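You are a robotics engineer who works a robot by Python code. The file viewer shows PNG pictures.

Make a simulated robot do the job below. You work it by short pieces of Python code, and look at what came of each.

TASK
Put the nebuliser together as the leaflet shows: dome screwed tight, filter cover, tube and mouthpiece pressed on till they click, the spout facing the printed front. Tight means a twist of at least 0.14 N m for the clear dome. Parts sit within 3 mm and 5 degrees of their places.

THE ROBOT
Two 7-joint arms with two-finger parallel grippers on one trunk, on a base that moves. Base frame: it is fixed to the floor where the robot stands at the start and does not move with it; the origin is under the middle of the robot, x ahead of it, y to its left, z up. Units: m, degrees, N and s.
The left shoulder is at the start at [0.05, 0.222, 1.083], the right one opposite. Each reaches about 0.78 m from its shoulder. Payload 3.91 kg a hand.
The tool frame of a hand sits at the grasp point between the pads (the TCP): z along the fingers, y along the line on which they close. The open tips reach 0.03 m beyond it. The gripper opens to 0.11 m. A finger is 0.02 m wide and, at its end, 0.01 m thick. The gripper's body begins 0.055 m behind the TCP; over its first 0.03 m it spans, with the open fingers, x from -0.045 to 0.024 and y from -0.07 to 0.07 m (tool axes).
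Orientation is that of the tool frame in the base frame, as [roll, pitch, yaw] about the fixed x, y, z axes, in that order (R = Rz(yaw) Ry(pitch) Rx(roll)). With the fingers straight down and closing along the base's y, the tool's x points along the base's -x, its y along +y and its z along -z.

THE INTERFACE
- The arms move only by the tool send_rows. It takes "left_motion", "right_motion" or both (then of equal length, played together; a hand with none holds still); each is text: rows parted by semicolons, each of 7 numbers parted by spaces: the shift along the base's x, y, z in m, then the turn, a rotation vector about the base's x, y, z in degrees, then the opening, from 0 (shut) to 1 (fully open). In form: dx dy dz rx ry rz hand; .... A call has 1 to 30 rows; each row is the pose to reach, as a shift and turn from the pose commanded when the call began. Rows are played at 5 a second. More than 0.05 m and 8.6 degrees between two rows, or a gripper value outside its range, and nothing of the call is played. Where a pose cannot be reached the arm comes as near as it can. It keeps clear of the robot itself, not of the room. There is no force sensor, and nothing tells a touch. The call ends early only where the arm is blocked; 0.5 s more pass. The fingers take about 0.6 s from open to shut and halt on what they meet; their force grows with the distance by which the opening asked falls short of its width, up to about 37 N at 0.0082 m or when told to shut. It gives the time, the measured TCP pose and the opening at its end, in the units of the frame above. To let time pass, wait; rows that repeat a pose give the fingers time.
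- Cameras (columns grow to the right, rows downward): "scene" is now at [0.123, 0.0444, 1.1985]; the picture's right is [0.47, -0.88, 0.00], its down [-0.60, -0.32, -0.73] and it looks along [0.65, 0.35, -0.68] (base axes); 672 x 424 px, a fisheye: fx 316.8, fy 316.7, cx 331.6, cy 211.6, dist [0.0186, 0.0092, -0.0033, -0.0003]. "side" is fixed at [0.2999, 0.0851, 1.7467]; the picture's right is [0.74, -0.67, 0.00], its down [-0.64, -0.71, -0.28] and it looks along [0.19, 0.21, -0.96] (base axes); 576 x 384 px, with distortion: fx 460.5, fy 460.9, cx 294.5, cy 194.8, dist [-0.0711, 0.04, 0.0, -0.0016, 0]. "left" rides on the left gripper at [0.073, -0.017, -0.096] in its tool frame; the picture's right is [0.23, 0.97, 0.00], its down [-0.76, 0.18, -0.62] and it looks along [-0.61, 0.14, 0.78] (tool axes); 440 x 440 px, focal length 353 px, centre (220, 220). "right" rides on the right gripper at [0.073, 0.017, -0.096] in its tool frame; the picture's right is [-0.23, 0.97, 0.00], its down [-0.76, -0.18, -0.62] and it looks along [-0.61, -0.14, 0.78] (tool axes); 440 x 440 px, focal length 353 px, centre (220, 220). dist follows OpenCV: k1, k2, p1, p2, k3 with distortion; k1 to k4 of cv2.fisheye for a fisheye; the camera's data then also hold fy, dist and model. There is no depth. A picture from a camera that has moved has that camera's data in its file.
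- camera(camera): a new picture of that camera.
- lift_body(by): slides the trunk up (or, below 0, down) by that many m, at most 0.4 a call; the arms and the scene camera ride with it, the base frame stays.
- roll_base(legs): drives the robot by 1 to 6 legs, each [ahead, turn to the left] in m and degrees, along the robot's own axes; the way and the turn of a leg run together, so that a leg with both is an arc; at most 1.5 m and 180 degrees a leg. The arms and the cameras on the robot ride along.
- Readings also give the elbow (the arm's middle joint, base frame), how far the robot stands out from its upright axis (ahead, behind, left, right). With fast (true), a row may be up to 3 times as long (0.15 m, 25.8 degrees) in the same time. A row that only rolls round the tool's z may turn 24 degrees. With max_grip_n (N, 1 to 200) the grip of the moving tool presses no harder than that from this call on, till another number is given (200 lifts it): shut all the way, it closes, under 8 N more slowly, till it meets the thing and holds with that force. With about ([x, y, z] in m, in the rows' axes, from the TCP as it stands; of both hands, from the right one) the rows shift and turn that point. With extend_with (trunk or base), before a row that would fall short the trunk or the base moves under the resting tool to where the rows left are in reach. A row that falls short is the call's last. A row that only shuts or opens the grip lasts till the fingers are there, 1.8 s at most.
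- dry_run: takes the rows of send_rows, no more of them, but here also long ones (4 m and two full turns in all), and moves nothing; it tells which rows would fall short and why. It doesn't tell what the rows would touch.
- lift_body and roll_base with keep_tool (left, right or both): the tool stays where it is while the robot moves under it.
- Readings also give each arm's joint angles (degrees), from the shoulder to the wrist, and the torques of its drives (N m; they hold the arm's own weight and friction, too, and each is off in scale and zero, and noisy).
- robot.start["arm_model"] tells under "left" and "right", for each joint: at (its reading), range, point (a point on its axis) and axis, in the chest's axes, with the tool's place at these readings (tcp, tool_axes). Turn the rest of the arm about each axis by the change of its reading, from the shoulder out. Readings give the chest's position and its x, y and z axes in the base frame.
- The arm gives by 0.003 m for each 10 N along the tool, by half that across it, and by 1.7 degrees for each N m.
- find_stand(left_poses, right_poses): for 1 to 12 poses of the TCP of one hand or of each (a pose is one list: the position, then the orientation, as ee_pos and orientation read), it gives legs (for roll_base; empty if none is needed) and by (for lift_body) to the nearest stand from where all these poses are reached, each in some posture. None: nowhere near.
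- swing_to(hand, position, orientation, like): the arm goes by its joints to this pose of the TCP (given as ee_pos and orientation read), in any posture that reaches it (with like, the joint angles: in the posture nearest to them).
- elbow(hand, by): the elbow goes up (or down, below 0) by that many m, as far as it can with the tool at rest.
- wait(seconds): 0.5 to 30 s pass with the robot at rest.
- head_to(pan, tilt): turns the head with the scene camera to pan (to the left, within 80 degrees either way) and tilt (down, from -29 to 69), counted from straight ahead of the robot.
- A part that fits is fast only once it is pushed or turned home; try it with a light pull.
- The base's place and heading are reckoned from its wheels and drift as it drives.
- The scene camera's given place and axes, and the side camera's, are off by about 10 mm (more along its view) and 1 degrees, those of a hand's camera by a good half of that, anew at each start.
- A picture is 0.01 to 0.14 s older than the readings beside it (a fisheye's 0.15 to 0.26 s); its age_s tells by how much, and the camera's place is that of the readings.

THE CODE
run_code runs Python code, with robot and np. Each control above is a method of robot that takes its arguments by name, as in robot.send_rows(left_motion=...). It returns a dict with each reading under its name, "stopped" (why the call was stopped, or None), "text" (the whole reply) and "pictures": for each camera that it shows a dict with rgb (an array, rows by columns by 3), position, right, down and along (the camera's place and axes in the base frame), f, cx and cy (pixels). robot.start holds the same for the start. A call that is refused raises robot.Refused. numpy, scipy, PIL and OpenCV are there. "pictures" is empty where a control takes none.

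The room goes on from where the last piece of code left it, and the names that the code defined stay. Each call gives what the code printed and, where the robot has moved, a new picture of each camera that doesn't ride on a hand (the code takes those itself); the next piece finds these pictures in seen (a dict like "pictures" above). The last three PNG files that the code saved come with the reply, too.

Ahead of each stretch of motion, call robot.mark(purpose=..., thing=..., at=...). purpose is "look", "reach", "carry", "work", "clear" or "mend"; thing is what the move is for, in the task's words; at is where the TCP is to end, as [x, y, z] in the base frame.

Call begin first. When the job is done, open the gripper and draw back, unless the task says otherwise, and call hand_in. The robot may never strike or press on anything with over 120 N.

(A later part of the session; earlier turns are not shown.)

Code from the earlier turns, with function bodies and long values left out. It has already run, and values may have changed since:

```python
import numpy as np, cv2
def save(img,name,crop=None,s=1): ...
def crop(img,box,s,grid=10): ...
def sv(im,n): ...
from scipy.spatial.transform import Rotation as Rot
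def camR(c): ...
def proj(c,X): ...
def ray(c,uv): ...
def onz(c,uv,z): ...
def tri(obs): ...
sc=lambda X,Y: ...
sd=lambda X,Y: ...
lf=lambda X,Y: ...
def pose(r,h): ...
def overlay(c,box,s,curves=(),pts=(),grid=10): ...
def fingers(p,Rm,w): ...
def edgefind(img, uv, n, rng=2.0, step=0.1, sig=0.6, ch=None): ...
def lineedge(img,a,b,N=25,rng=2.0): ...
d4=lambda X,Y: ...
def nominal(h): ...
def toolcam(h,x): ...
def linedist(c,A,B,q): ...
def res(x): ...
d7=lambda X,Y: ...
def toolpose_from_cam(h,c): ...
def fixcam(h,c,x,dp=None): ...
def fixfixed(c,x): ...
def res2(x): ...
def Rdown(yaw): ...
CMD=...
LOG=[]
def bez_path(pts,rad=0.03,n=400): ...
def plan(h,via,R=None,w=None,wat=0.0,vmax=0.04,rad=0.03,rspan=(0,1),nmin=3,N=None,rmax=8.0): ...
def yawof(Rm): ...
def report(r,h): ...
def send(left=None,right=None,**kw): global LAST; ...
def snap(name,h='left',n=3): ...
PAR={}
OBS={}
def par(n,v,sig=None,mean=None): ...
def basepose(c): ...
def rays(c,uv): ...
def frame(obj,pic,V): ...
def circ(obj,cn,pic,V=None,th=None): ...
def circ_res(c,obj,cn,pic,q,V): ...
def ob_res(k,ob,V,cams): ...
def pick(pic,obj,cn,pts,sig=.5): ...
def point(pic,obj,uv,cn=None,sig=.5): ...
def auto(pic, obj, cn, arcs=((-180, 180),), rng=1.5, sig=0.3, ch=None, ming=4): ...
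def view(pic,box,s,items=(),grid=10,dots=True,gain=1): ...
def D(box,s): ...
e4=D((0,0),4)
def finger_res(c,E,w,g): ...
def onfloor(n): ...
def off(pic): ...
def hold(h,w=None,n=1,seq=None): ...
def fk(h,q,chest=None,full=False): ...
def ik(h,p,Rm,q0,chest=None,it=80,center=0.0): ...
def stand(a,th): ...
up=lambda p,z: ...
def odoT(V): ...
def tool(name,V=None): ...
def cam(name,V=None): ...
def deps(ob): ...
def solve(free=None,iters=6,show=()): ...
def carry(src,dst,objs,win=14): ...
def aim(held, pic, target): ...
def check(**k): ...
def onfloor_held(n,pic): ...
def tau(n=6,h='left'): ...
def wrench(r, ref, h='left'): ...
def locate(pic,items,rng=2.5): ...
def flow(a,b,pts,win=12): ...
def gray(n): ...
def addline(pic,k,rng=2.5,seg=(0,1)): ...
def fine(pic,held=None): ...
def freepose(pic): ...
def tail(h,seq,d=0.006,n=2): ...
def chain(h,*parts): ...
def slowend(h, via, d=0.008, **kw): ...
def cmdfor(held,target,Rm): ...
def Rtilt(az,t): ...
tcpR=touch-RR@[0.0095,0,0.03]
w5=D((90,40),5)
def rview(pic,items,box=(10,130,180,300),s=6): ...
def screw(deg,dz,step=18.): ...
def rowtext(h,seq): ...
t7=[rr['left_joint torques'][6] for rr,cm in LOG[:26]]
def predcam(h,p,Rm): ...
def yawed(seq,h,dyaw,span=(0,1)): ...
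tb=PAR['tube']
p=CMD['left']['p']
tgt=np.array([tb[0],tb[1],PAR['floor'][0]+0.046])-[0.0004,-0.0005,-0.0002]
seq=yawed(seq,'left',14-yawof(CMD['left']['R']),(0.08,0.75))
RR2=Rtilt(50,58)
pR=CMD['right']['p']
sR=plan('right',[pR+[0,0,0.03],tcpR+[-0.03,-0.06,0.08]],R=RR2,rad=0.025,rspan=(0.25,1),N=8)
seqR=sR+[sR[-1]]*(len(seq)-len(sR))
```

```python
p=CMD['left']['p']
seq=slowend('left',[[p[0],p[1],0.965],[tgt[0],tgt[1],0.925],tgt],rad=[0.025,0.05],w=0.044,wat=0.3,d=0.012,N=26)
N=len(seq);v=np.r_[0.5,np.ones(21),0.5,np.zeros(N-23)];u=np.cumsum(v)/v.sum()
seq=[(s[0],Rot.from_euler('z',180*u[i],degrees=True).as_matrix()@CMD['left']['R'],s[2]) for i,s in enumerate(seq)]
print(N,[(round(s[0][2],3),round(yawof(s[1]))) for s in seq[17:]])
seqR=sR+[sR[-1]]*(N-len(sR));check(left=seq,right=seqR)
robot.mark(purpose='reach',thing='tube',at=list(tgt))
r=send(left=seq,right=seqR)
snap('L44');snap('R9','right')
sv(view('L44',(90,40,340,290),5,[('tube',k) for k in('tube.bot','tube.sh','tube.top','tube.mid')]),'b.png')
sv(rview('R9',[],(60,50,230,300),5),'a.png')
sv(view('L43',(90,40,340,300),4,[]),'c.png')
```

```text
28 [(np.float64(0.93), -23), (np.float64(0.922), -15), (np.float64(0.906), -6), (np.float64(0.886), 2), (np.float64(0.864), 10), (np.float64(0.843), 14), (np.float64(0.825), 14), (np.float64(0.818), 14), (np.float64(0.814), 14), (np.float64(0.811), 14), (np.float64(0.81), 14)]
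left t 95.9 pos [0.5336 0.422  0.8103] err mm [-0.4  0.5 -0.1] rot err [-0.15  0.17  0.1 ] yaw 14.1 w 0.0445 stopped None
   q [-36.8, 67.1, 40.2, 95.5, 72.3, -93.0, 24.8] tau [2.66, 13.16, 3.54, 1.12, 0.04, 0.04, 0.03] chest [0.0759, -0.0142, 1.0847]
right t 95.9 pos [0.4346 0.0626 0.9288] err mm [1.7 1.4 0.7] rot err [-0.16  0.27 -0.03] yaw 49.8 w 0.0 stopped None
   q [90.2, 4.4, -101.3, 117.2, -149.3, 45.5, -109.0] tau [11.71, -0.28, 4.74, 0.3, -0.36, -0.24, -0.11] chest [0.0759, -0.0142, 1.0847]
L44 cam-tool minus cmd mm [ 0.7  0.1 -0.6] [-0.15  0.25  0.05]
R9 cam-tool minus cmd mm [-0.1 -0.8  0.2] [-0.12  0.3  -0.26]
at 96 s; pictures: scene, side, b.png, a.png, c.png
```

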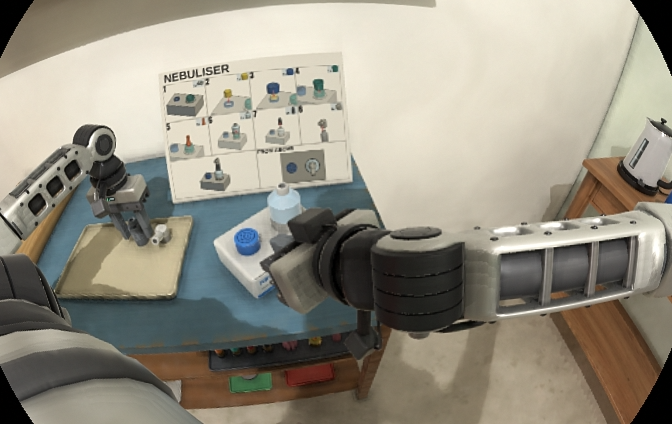

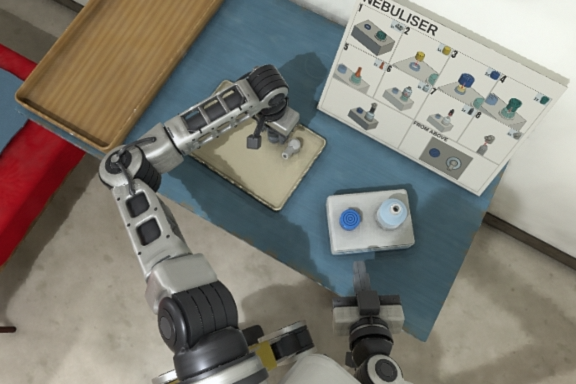

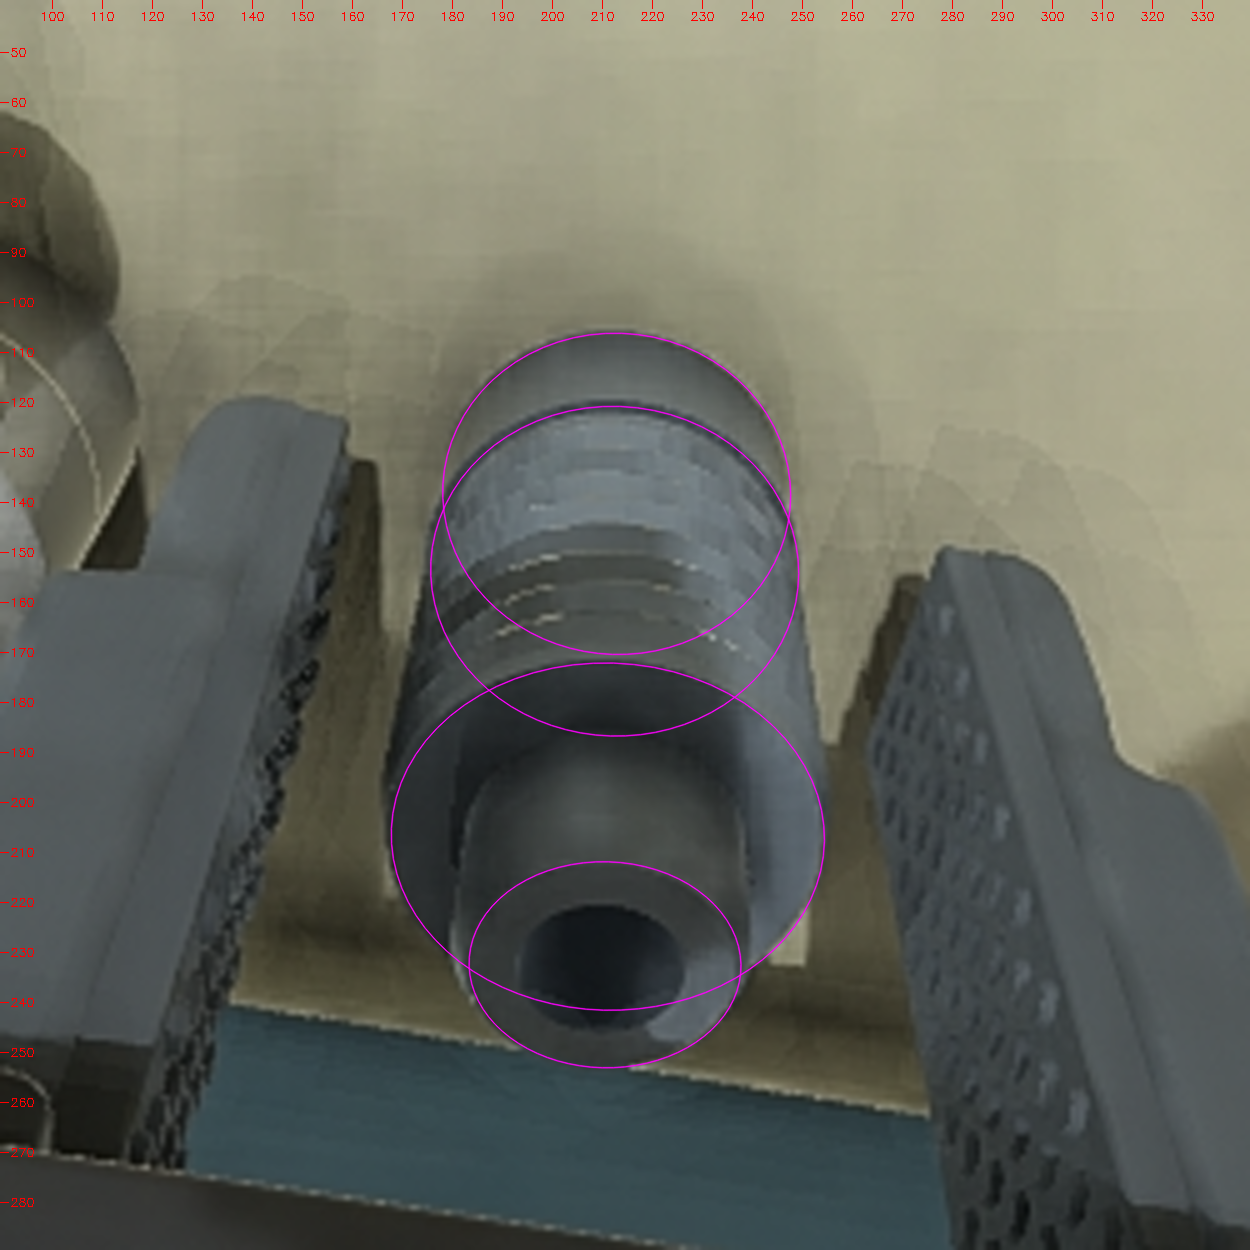

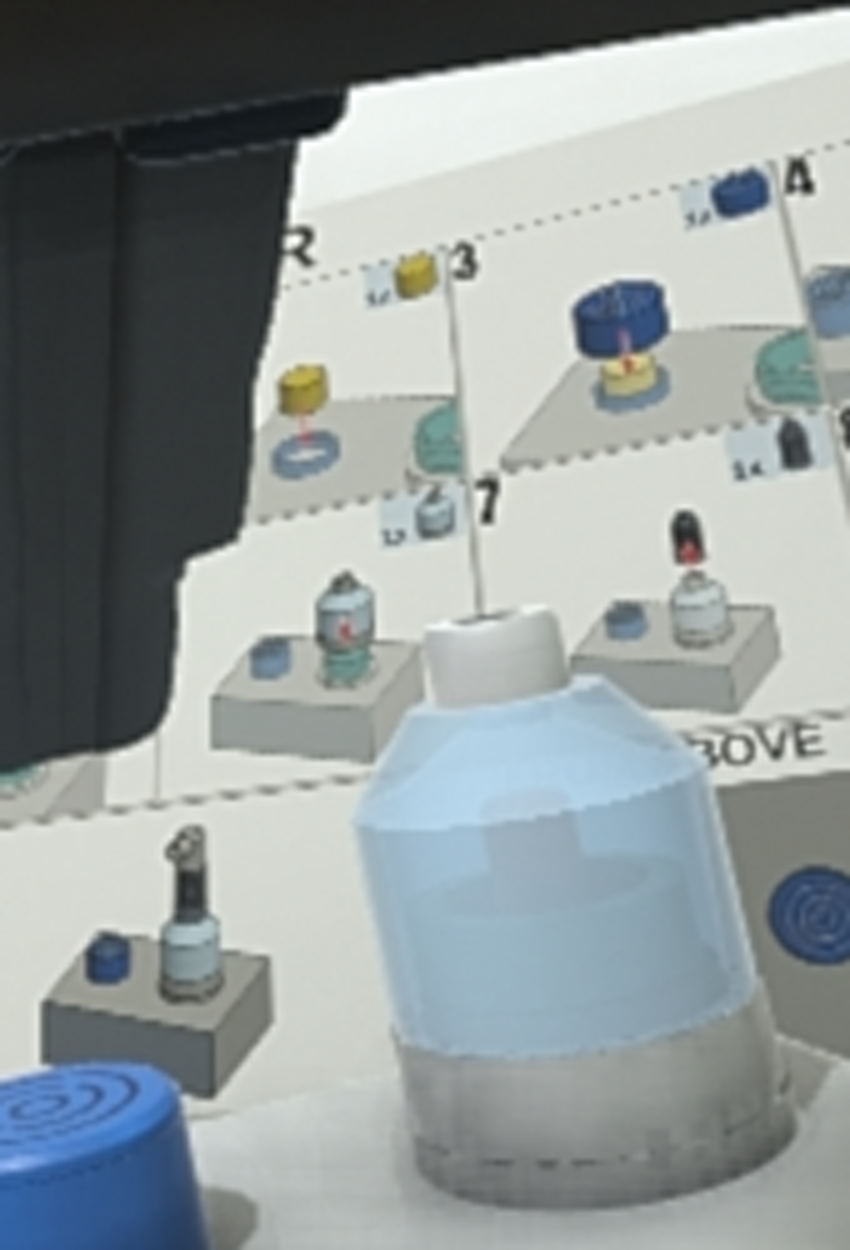

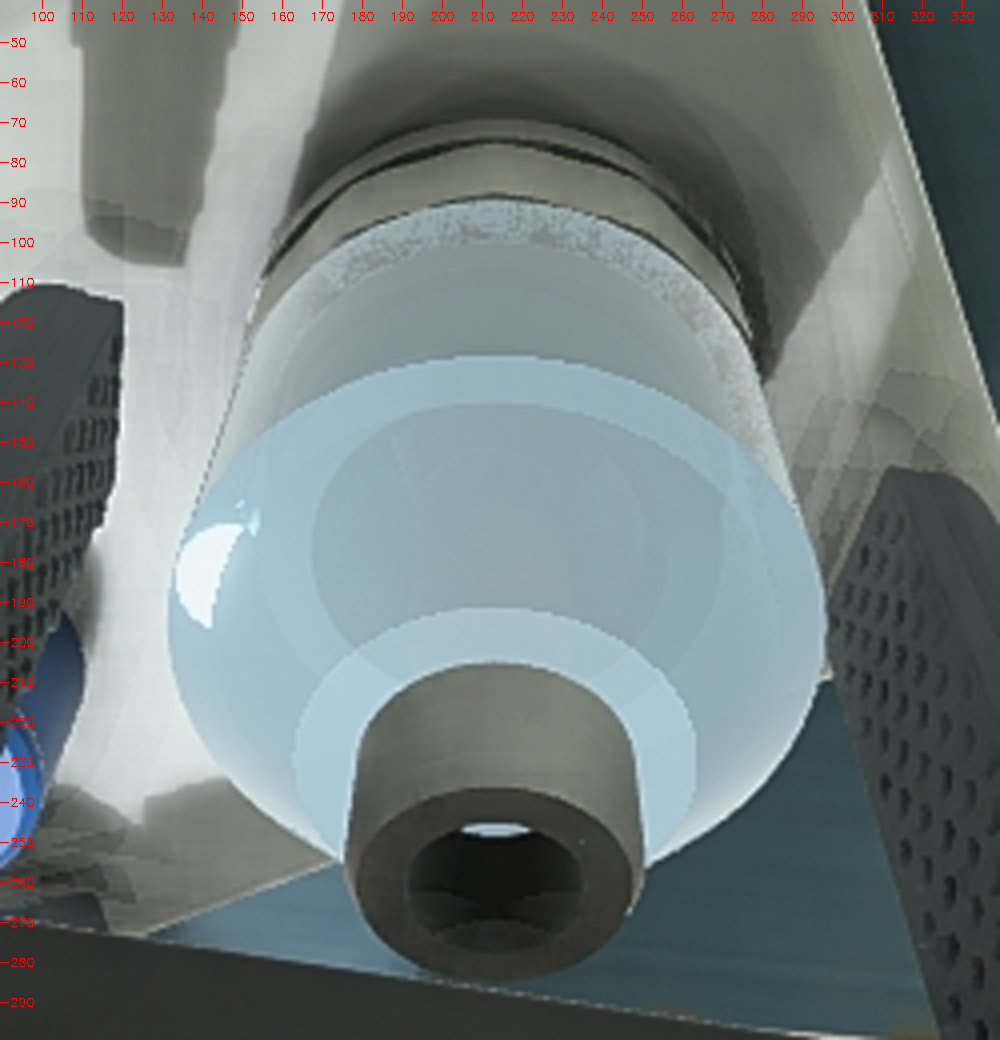

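```python
auto('L44','tube','tube.bot',[(-70,70)]);par('tube.hole',[.005,.0614]);pick('L44','tube','tube.hole',w5((603,904),(520,968),(686,968),(603,1032)),.6);pick('L8','tube','tube.hole',e4((97,435),(55,470),(60,375),(15,364)),.6);auto('L44','tube','tube.sh',[(-40,40)],rng=1.5)
robot.mark(purpose='reach',thing='tube',at=list(CMD['left']['p']))
r=send(left=hold('left',0),max_grip_n=35);snap('L45')
par('held_tube',[0,0,.046,0,0],[.01,.01,.01,.01,.01]);onfloor_held('held_tube','L45')
PAR['held_tube'][:3]=tool('L45')[1].T@(PAR['tube']-tool('L45')[0]);PAR['held_tube'][1]=0
for rng in(3,1.2):
    auto('L45','held_tube','tube.bot',[(-65,65)],rng=rng);auto('L45','held_tube','tube.hole',[(-100,100)],rng=rng)
    solve(free=['held_tube','pose_L45','tube.hole','pose_L44'],show=('held','tube'))
sv(view('L45',(130,80,300,270),6,[('held_tube',k) for k in('tube.bot','tube.sh','tube.top','tube.hole')]),'b.png')
par('domeon',np.r_[PAR['hold'][:2],0.8278])
p=CMD['left']['p'];Rm=CMD['left']['R']
tgt=cmdfor('held_tube',PAR['domeon']+[0,0,0.0714+0.008],Rm);print(tgt)
seq=slowend('left',[[p[0],p[1],0.965],[tgt[0],tgt[1],0.98],tgt],rad=[0.07,0.02],d=0.008);check(left=seq)
robot.mark(purpose='carry',thing='tube',at=list(tgt-[0,0,0.02]))
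r=send(left=seq);snap('L46');snap('R10','right');free46=r
sv(view('L46',(110,0,440,270),5,[('held_tube',k) for k in('tube.bot','tube.hole')]+[('domeon',k) for k in('dome.sh','dome.nk','dome.top','dome.bot')]+[('covon','cov.r3'),('hold','hold.flb')]),'a.png')
sv(rview('R10',[],(80,120,190,260),8),'c.png')
```

```text
left t 96.5 pos [0.5336 0.4221 0.8103] err mm [-0.4  0.6 -0.1] rot err [-0.15  0.17  0.1 ] yaw 14.1 w 0.0267 stopped None
   q [-36.8, 67.1, 40.3, 95.5, 72.2, -93.0, 24.8] tau [2.43, 13.39, 3.53, 1.41, 0.09, 0.02, 0.07] chest [0.0758, -0.0142, 1.0847]
L45 cam-tool minus cmd mm [ 0.7  0.1 -0.6] [-0.15  0.24  0.06]
cost 9.0 worst [(('L45', 'held_tube', 'tube.hole'), 2.2), (('L8', 'tube', 'tube.hole'), 1.1), (('L44', 'tube', 'tube.hole'), 1.0), (('L44', 'tube', 'tube.sh'), 0.9)]
  tube.hole [ 4.8 61.5] +- [0.1 0.2]
  held_tube [-0.3  0.1 46.1 -0.4 -0.7] +- [0.2 0.1 0.6 2.  4.8]
cost 8.7 worst [(('L45', 'held_tube', 'tube.hole'), 2.2), (('L8', 'tube', 'tube.hole'), 1.1), (('L44', 'tube', 'tube.hole'), 1.0), (('L44', 'tube', 'tube.sh'), 0.9)]
  tube.hole [ 4.8 61.5] +- [0.1 0.2]
  held_tube [-0.2  0.1 46.1 -0.4 -0.7] +- [0.2 0.1 0.6 2.  4.8]
[0.5781 0.1092 0.9539]
left t 100.0 pos [0.5791 0.1101 0.9541] err mm [1.  0.9 0.2] rot err [-0.17  0.27  0.1 ] yaw 14.1 w 0.0267 stopped None
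   q [-52.0, 124.4, 51.8, 104.6, 108.9, -80.0, 74.4] tau [7.77, 5.32, 3.55, -1.05, 0.03, 0.12, 0.04] chest [0.0755, -0.0135, 1.0839]
L46 cam-tool minus cmd mm [-0.3  0.9 -0.6] [-0.2   0.25  0.18]
R10 cam-tool minus cmd mm [-0.3 -0.7  0.5] [-0.12  0.31 -0.26]
at 100 s; pictures: scene, side, b.png, a.png, c.png
```

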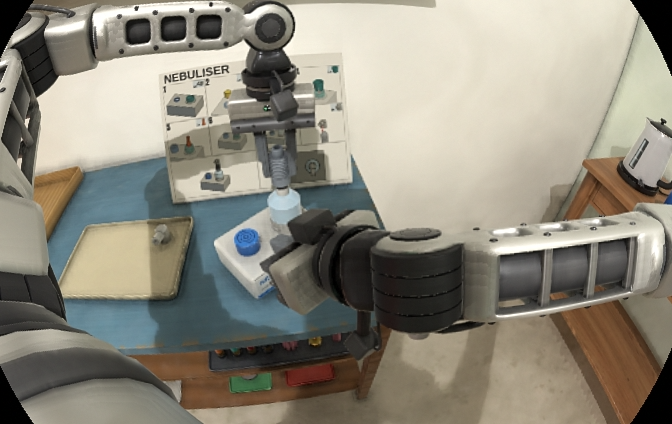

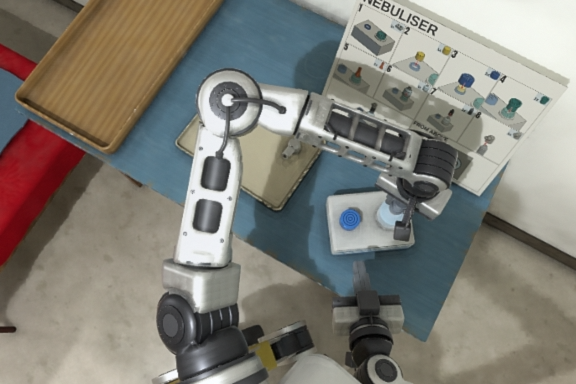

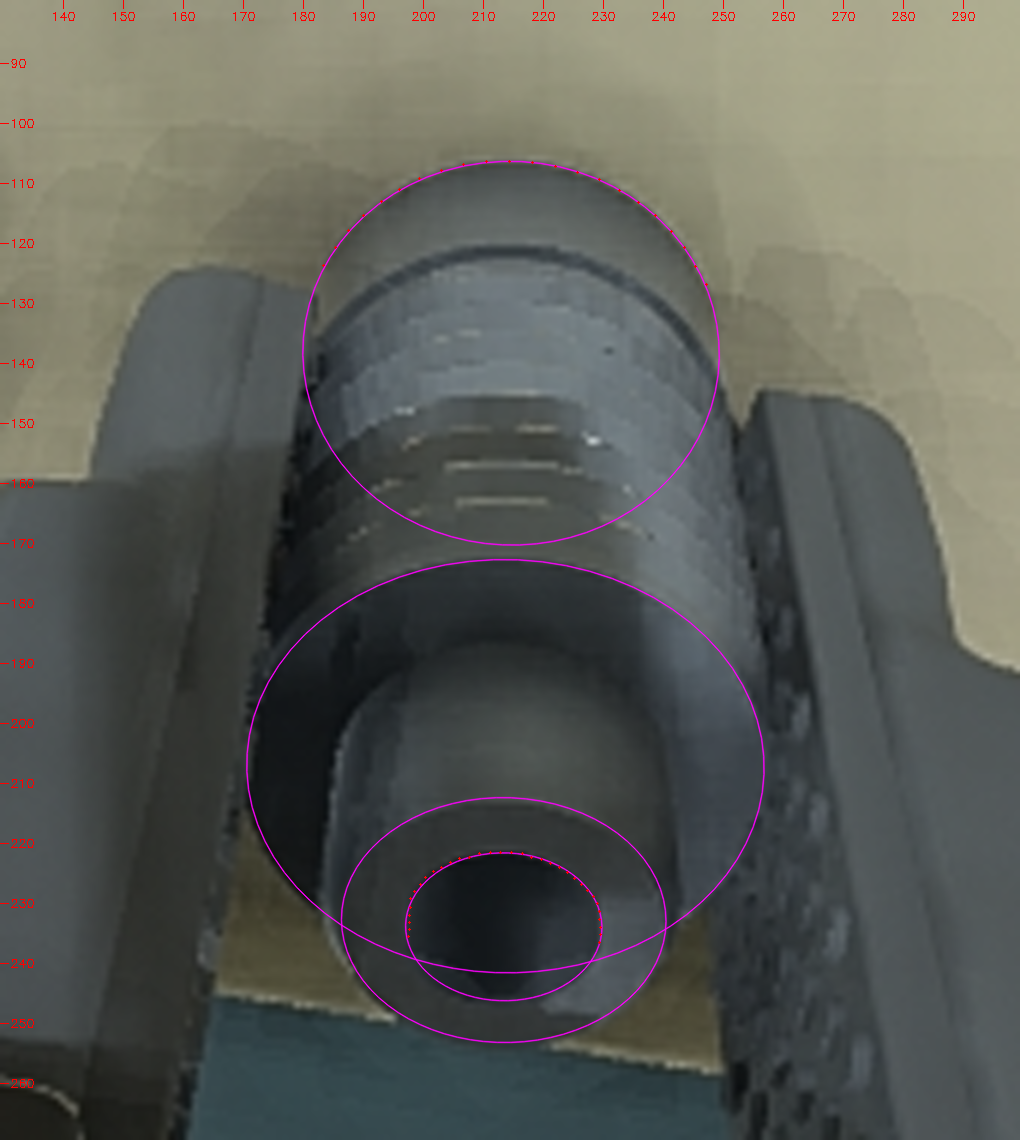

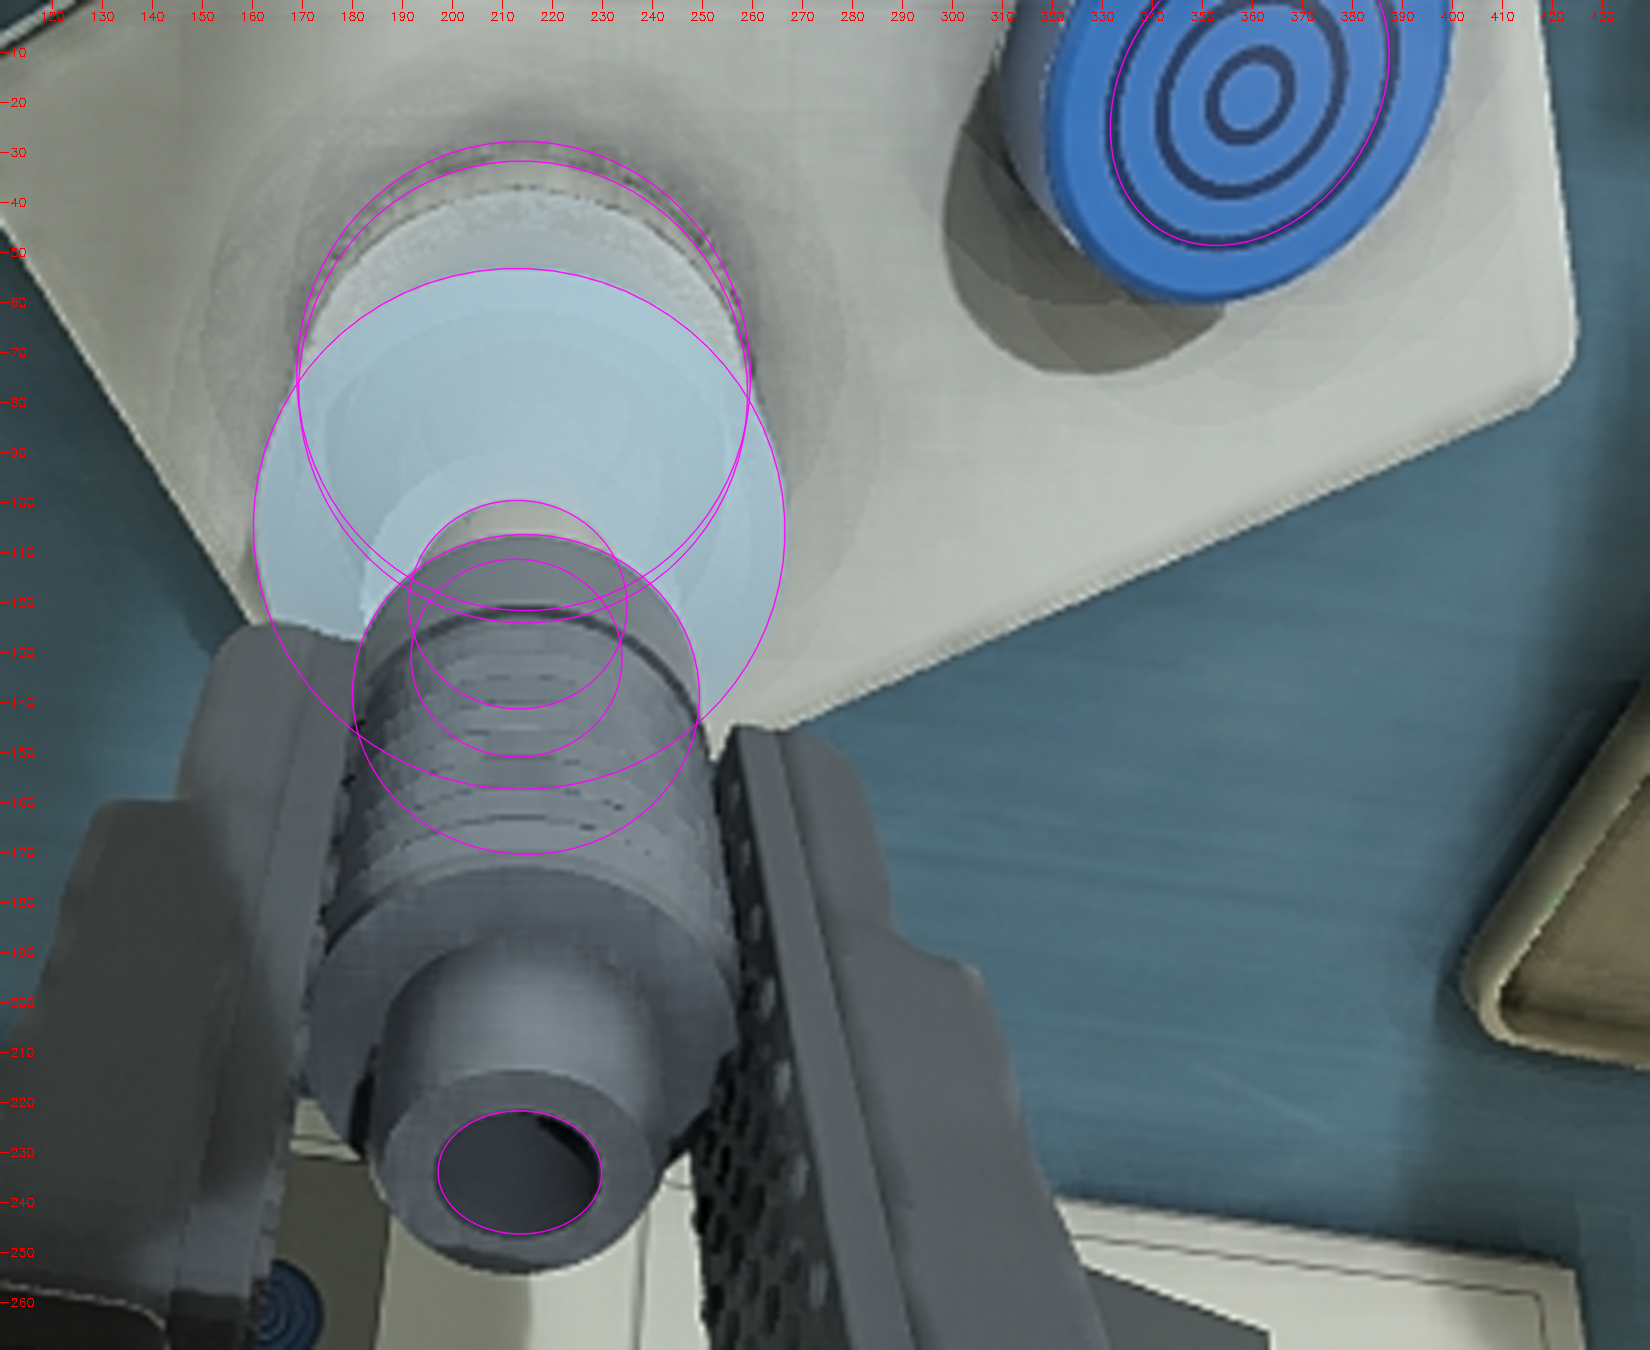

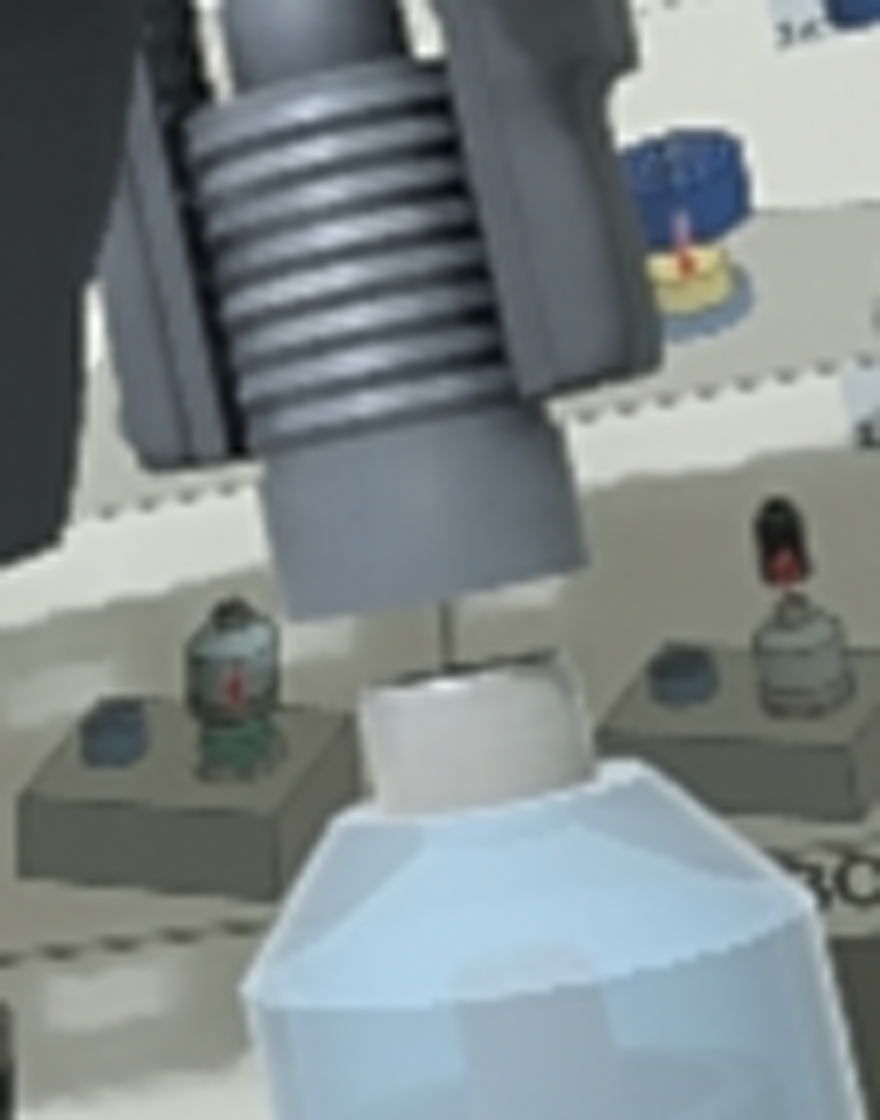

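```python
v5=D((110,0),5)
auto('L46','domeon','dome.sh',[(-125,-40),(40,105)],rng=1.5);auto('L46','domeon','dome.nk',[(-60,60)],rng=1.5);auto('L46','domeon','dome.sk',[(-60,60)],rng=1.5);point('L46','covon',v5((1251,94))[0],'cov.r3',.5);auto('L46','held_tube','tube.bot',[(-65,65)]);auto('L46','held_tube','tube.hole',[(-180,180)])
OBS[('domeon-axis',)]=dict(kind='fn',pic='L46',deps=['domeon','hold','hold.fl'],fn=lambda c,V:(V['domeon']-V['hold']-[0,0,V['hold.fl'][1]])/.0003)
solve(show=('domeon','held_tube','pose_L46'))
O,F=frame('held_tube','L46',PAR);seat=PAR['domeon']+[0,0,PAR['dome.nk'][1]];print('seat minus tube',(seat-O)*1e3,off('L46'))
tgt=aim('held_tube','L46',seat+[0,0,0.003])+0.5*(off('L46')-np.array([0.0006,-0.0001,-0.0004]))*[1,1,0];print(tgt)
p=CMD['left']['p']
robot.mark(purpose='carry',thing='tube',at=list(tgt))
r=send(left=plan('left',[[tgt[0],tgt[1],p[2]-0.004],tgt],rad=0.002,N=6));print(wrench(r,free46));snap('L47');snap('R11','right');r47=r
sv(np.hstack([rview(n,[],(90,130,180,240),8) for n in('R10','R11')]),'c.png')
```

```text
cost 699.5 worst [(('L10', 'hold', 'hold.out'), 5.6), (('L25', 'covon', 'cov.r3'), 5.4), (('L36', 'hold', 'hold.bot'), 5.1), (('L3', 'held_yel', 'yel.top'), 5.0)]
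  held_tube [-0.1  0.  45.7  1.2 -3.6] +- [0.3 0.1 0.7 1.8 4.8]
  domeon [579.  109.3 827.7] +- [0.3 0.3 0.5]
  pose_L46 [ 0.3 -0.1 -0.1 -0.4  0.1 -0.5] +- [0.3 0.3 0.5 1.5 1.5 1.6]
seat minus tube [  0.3469  -0.6091 -20.6454] [ 0.0006  0.0008 -0.0003]
[0.5785 0.109  0.9363]
left t 101.5 pos [0.5793 0.1082 0.9369] err mm [ 0.8 -0.8  0.6] rot err [-0.17  0.27  0.1 ] yaw 14.1 w 0.0267 stopped None
   q [-50.3, 126.4, 46.1, 104.9, 109.9, -75.2, 74.0] tau [7.86, 5.09, 3.7, -1.28, -0.04, 0.29, 0.17] chest [0.0766, -0.0137, 1.0849]
(array([-0.7,  0.5,  0.1]), array([ 0.01,  0.03, -0.12]))
L47 cam-tool minus cmd mm [-0.5 -0.6 -0.8] [-0.17  0.2   0.18]
R11 cam-tool minus cmd mm [-0.3 -0.7  0.5] [-0.13  0.3  -0.27]
at 102 s; pictures: scene, side, c.png
```

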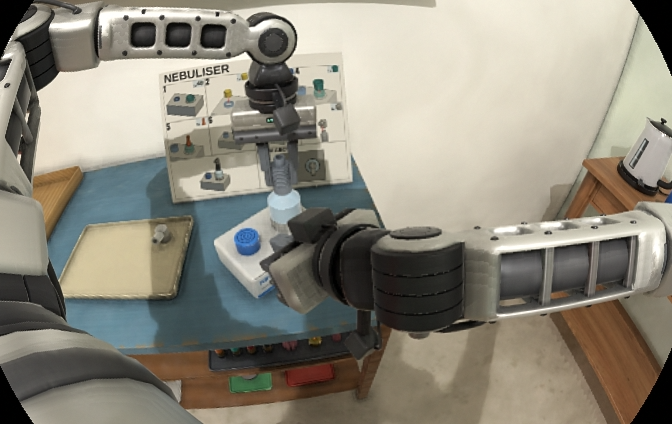

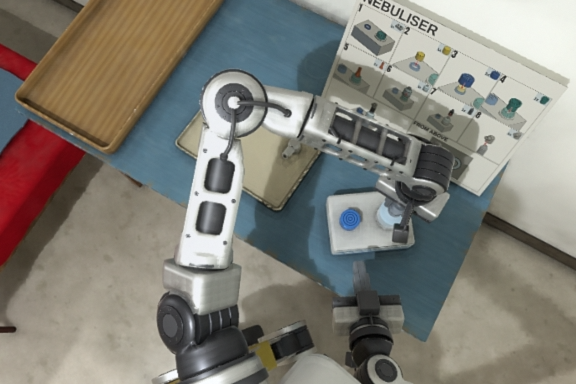

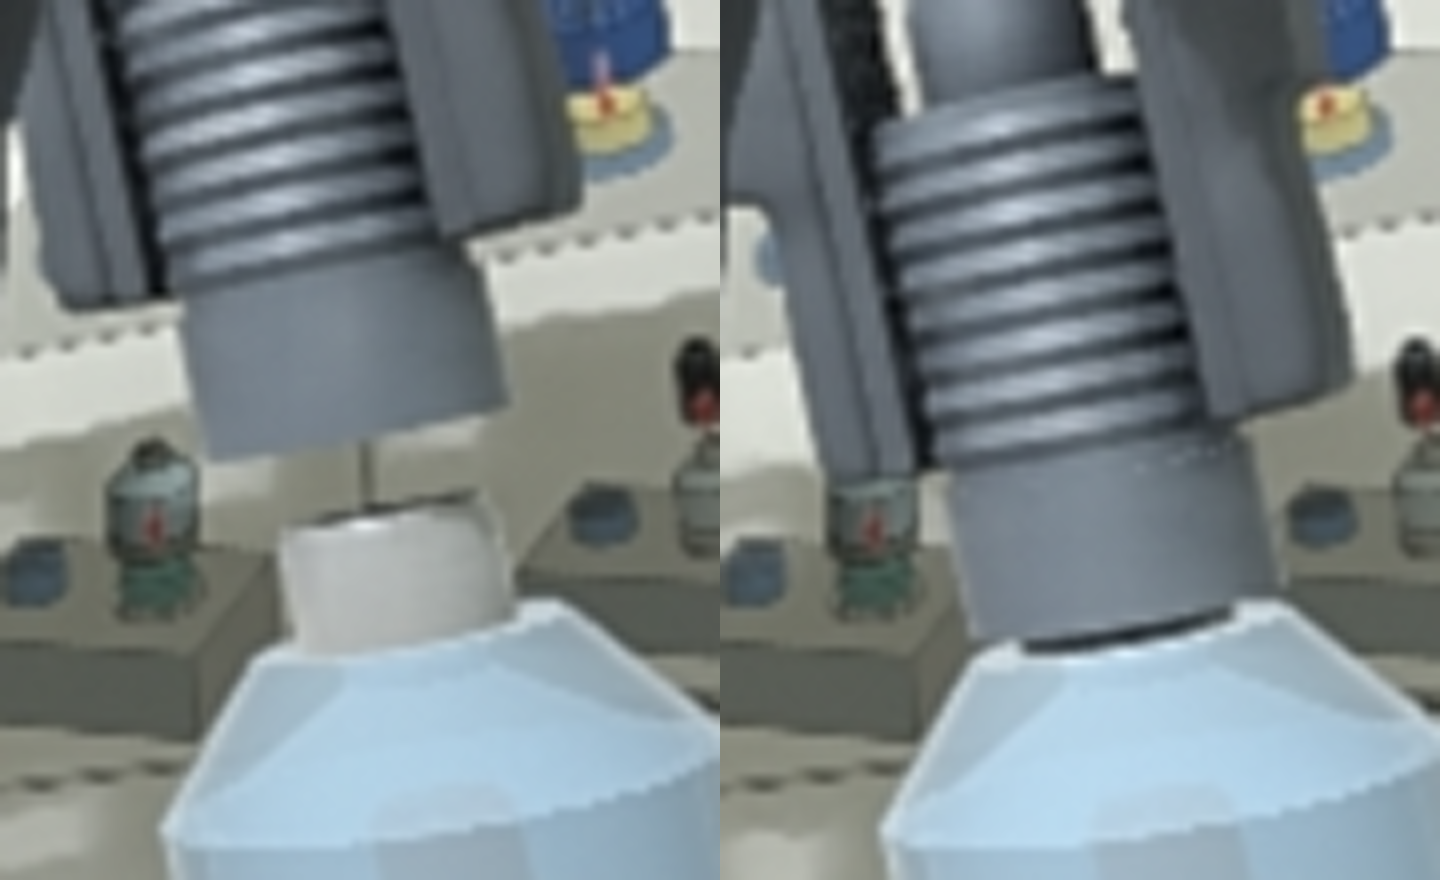

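```python
def shift(a,b,box):
    x0,y0,x1,y1=box;A=gray(a).astype(np.float32);B=gray(b).astype(np.float32)
    T_=A[y0:y1,x0:x1];m=cv2.matchTemplate(B[y0-6:y1+6,x0-6:x1+6],T_,cv2.TM_CCOEFF_NORMED);iy,ix=np.unravel_index(m.argmax(),m.shape)
    W=np.array([[1,0,x0+ix-6],[0,1,y0+iy-6]],np.float32)
    cc,W=cv2.findTransformECC(T_,B,W,cv2.MOTION_TRANSLATION,(3,100,1e-6),None,1);return np.array([W[0,2]-x0,W[1,2]-y0])
def rise(a,b,box,z):
    c=cam(a);X=np.r_[PAR['hold'][:2],z];g=(proj(c,X+[0,0,.001])-proj(c,X))[0]
    d=shift(a,b,box)-shift(a,b,(92,122,172,150));return round(float(d@g/(g@g)),2)
p=CMD['left']['p'];z47=p[2]
robot.mark(purpose='work',thing='tube',at=list(p-[0,0,0.002]))
r=send(left=plan('left',[p-[0,0,0.0128]],N=5));print(wrench(r,free46));snap('L48');snap('R12','right')
TB=(122,186,165,236);print('tube moved mm',rise('R11','R12',TB,.92))
sv(np.hstack([rview(n,[],(90,130,180,240),8) for n in('R11','R12')]),'c.png')
```

```text
left t 102.7 pos [0.5785 0.109  0.934 ] err mm [ 0.  -0.  10.5] rot err [-0.02  0.1   0.1 ] yaw 14.1 w 0.0267 stopped None
   q [-50.8, 126.7, 45.8, 104.7, 109.6, -74.7, 74.0] tau [0.93, 6.5, 0.22, -0.11, -0.01, 1.6, 0.08] chest [0.0748, -0.0137, 1.0843]
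(array([-4.6,  6.9, 19.2]), array([-0.06, -0.08, -0.04]))
L48 cam-tool minus cmd mm [-1.1  0.2  9.9] [0.04 0.06 0.14]
R12 cam-tool minus cmd mm [-1.3  0.2  1.1] [-0.09  0.1  -0.23]
tube moved mm -2.49
at 103 s; pictures: scene, side, c.png
```

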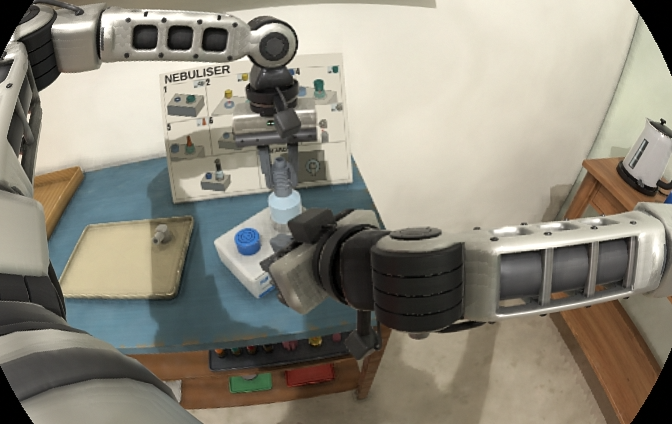

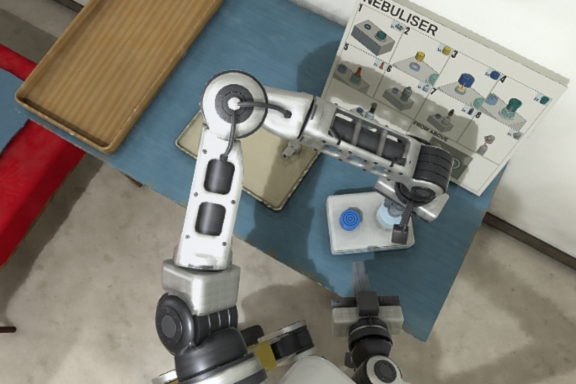

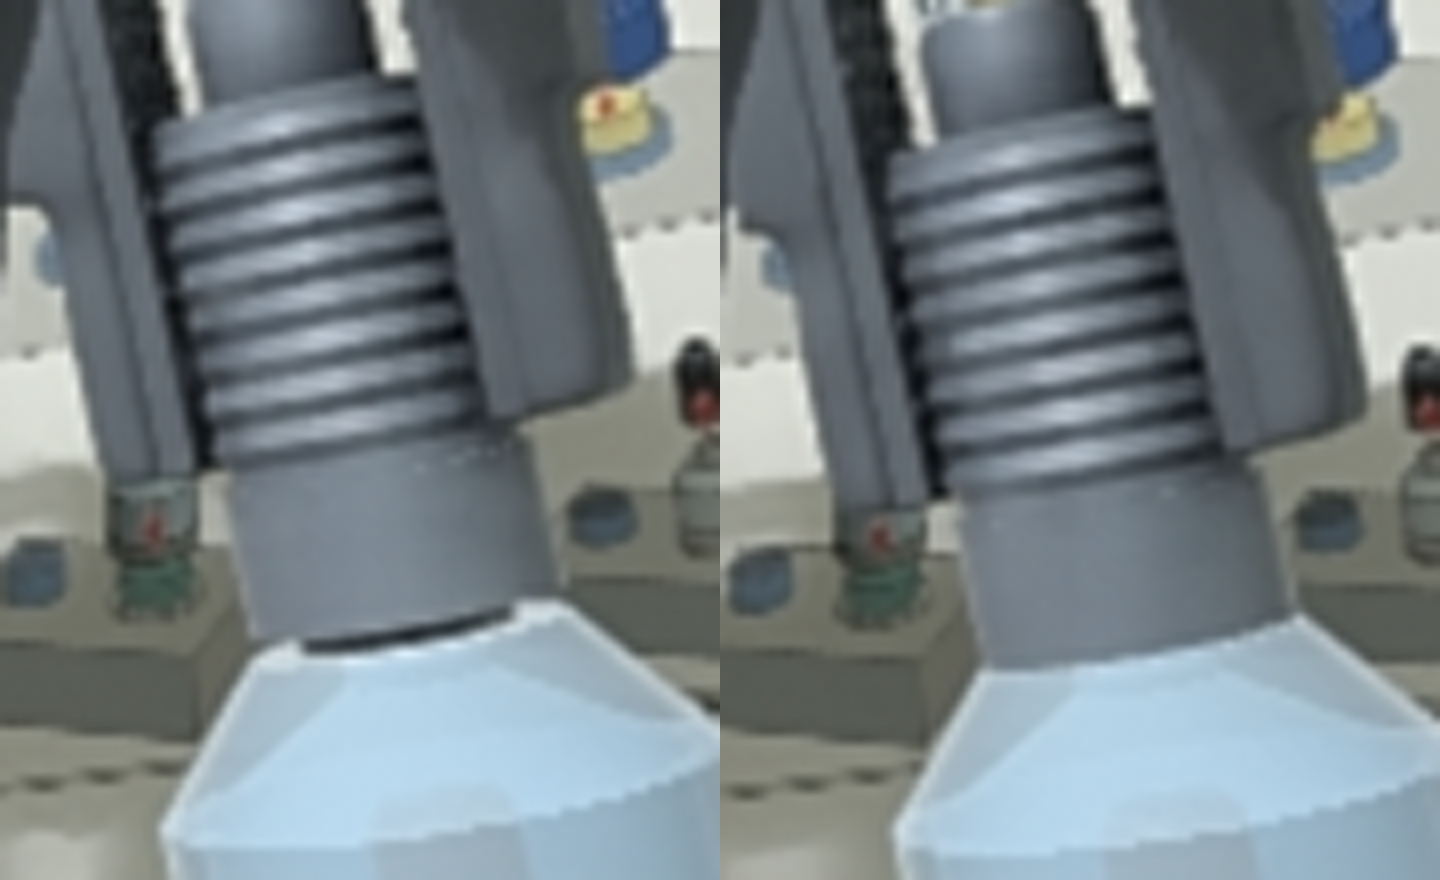

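```python
p=CMD['left']['p'];zt=z47-0.0025+0.0018
seq=[(np.r_[p[:2],zt-d],CMD['left']['R'],0) for d in(.0095,.006,.0032,.0014,.0004,0)]
robot.mark(purpose='work',thing='tube',at=list(seq[-1][0]))
r=send(left=seq);print(wrench(r,free46),wrench(r,r47));snap('L49');snap('R13','right')
print('tube moved mm',rise('R12','R13',TB,.92))
sv(np.hstack([rview(n,[],(90,130,180,240),8) for n in('R12','R13')]),'c.png')
```

```text
left t 104.0 pos [0.5786 0.1093 0.9341] err mm [ 0.1  0.3 -1.5] rot err [-0.15  0.17  0.1 ] yaw 14.1 w 0.0267 stopped None
   q [-50.2, 126.3, 45.6, 105.2, 109.7, -74.7, 74.1] tau [8.08, 5.01, 3.46, -1.58, 0.05, 0.14, -0.06] chest [0.0766, -0.0138, 1.085]
(array([-0.8, -0.6, -0.5]), array([ 0.13, -0.15,  0.08])) (array([-0. , -1.1, -0.6]), array([ 0.12, -0.17,  0.2 ]))
L49 cam-tool minus cmd mm [-1.   0.5 -0.8] [-0.1   0.03  0.15]
R13 cam-tool minus cmd mm [-0.2 -0.4 -0.8] [-0.11  0.37 -0.15]
tube moved mm 0.22
at 104 s; pictures: scene, side, c.png
```

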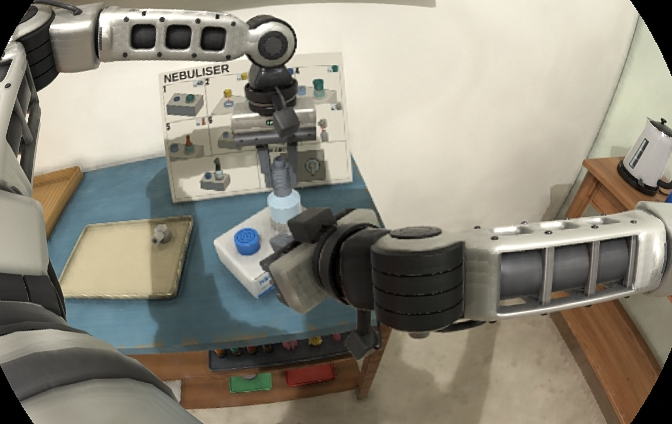

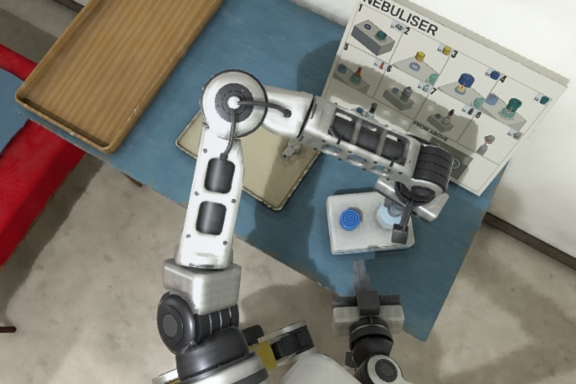

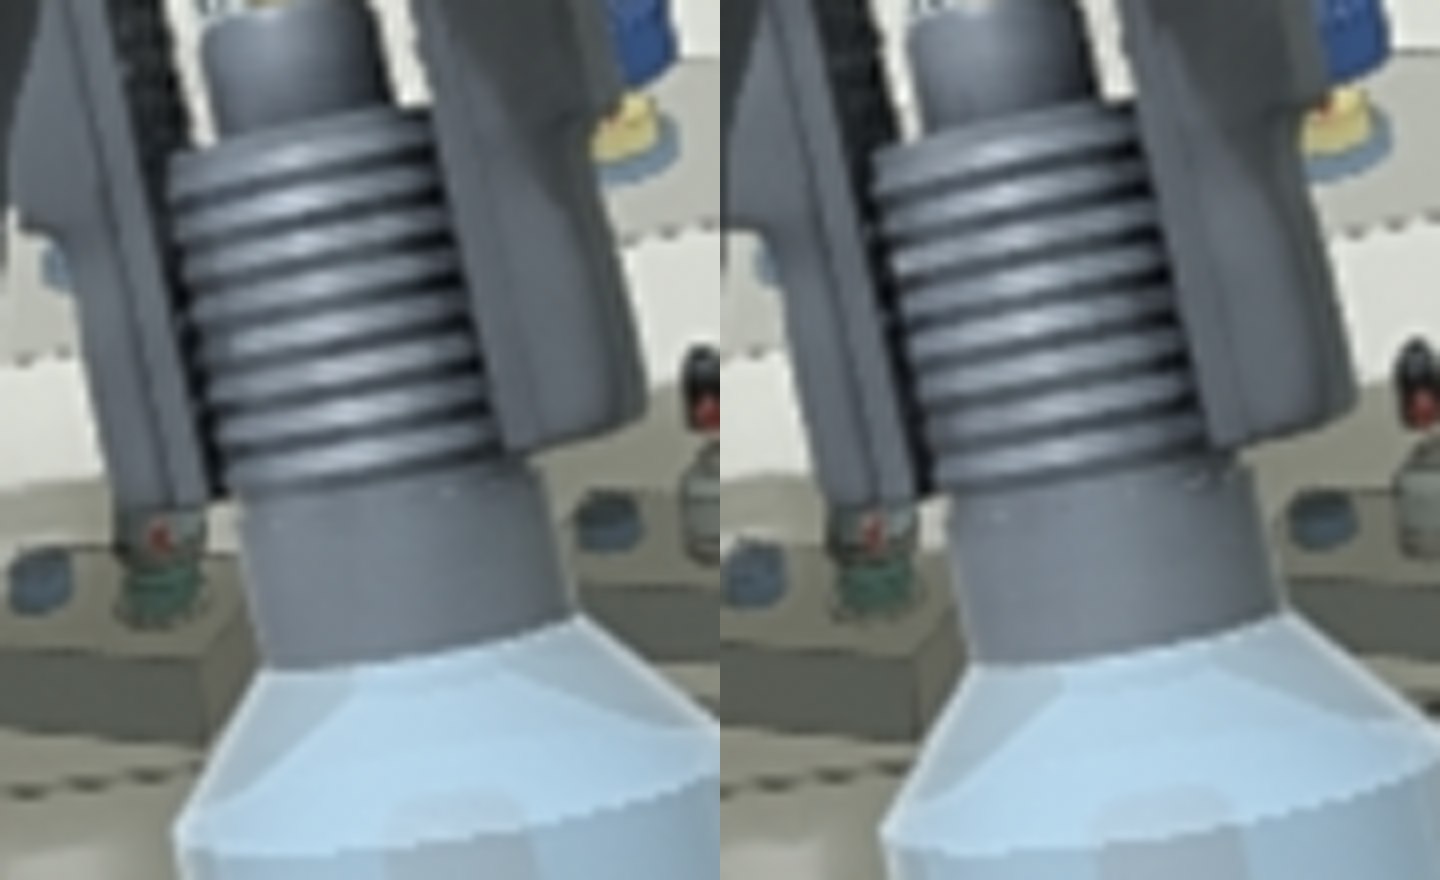

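```python
p=CMD['left']['p']
robot.mark(purpose='work',thing='tube',at=list(p))
r=send(left=plan('left',[p+[0,0,0.0015]],N=2));print(wrench(r,free46),wrench(r,r47));snap('L50');snap('R14','right')
print('tube moved mm',rise('R13','R14',TB,.92),rise('R12','R14',TB,.92))
sv(np.hstack([rview(n,[],(90,130,180,240),8) for n in('R13','R14')]),'c.png')
```

```text
left t 104.5 pos [0.5786 0.1093 0.9341] err mm [ 0.1  0.3 -3. ] rot err [-0.15  0.17  0.1 ] yaw 14.1 w 0.0267 stopped None
   q [-50.2, 126.3, 45.6, 105.2, 109.7, -74.7, 74.1] tau [10.3, 4.57, 4.03, -1.74, 0.08, -0.06, -0.01] chest [0.0768, -0.0138, 1.085]
(array([ 0.1, -1.9, -4.5]), array([ 0.19, -0.09,  0.03])) (array([ 0.9, -2.3, -4.6]), array([ 0.18, -0.12,  0.15]))
L50 cam-tool minus cmd mm [-0.9  0.5 -2.3] [-0.12  0.05  0.16]
R14 cam-tool minus cmd mm [-0.1 -0.4 -0.9] [-0.11  0.38 -0.15]
tube moved mm 0.02 0.21
at 105 s; pictures: scene, side, c.png
```

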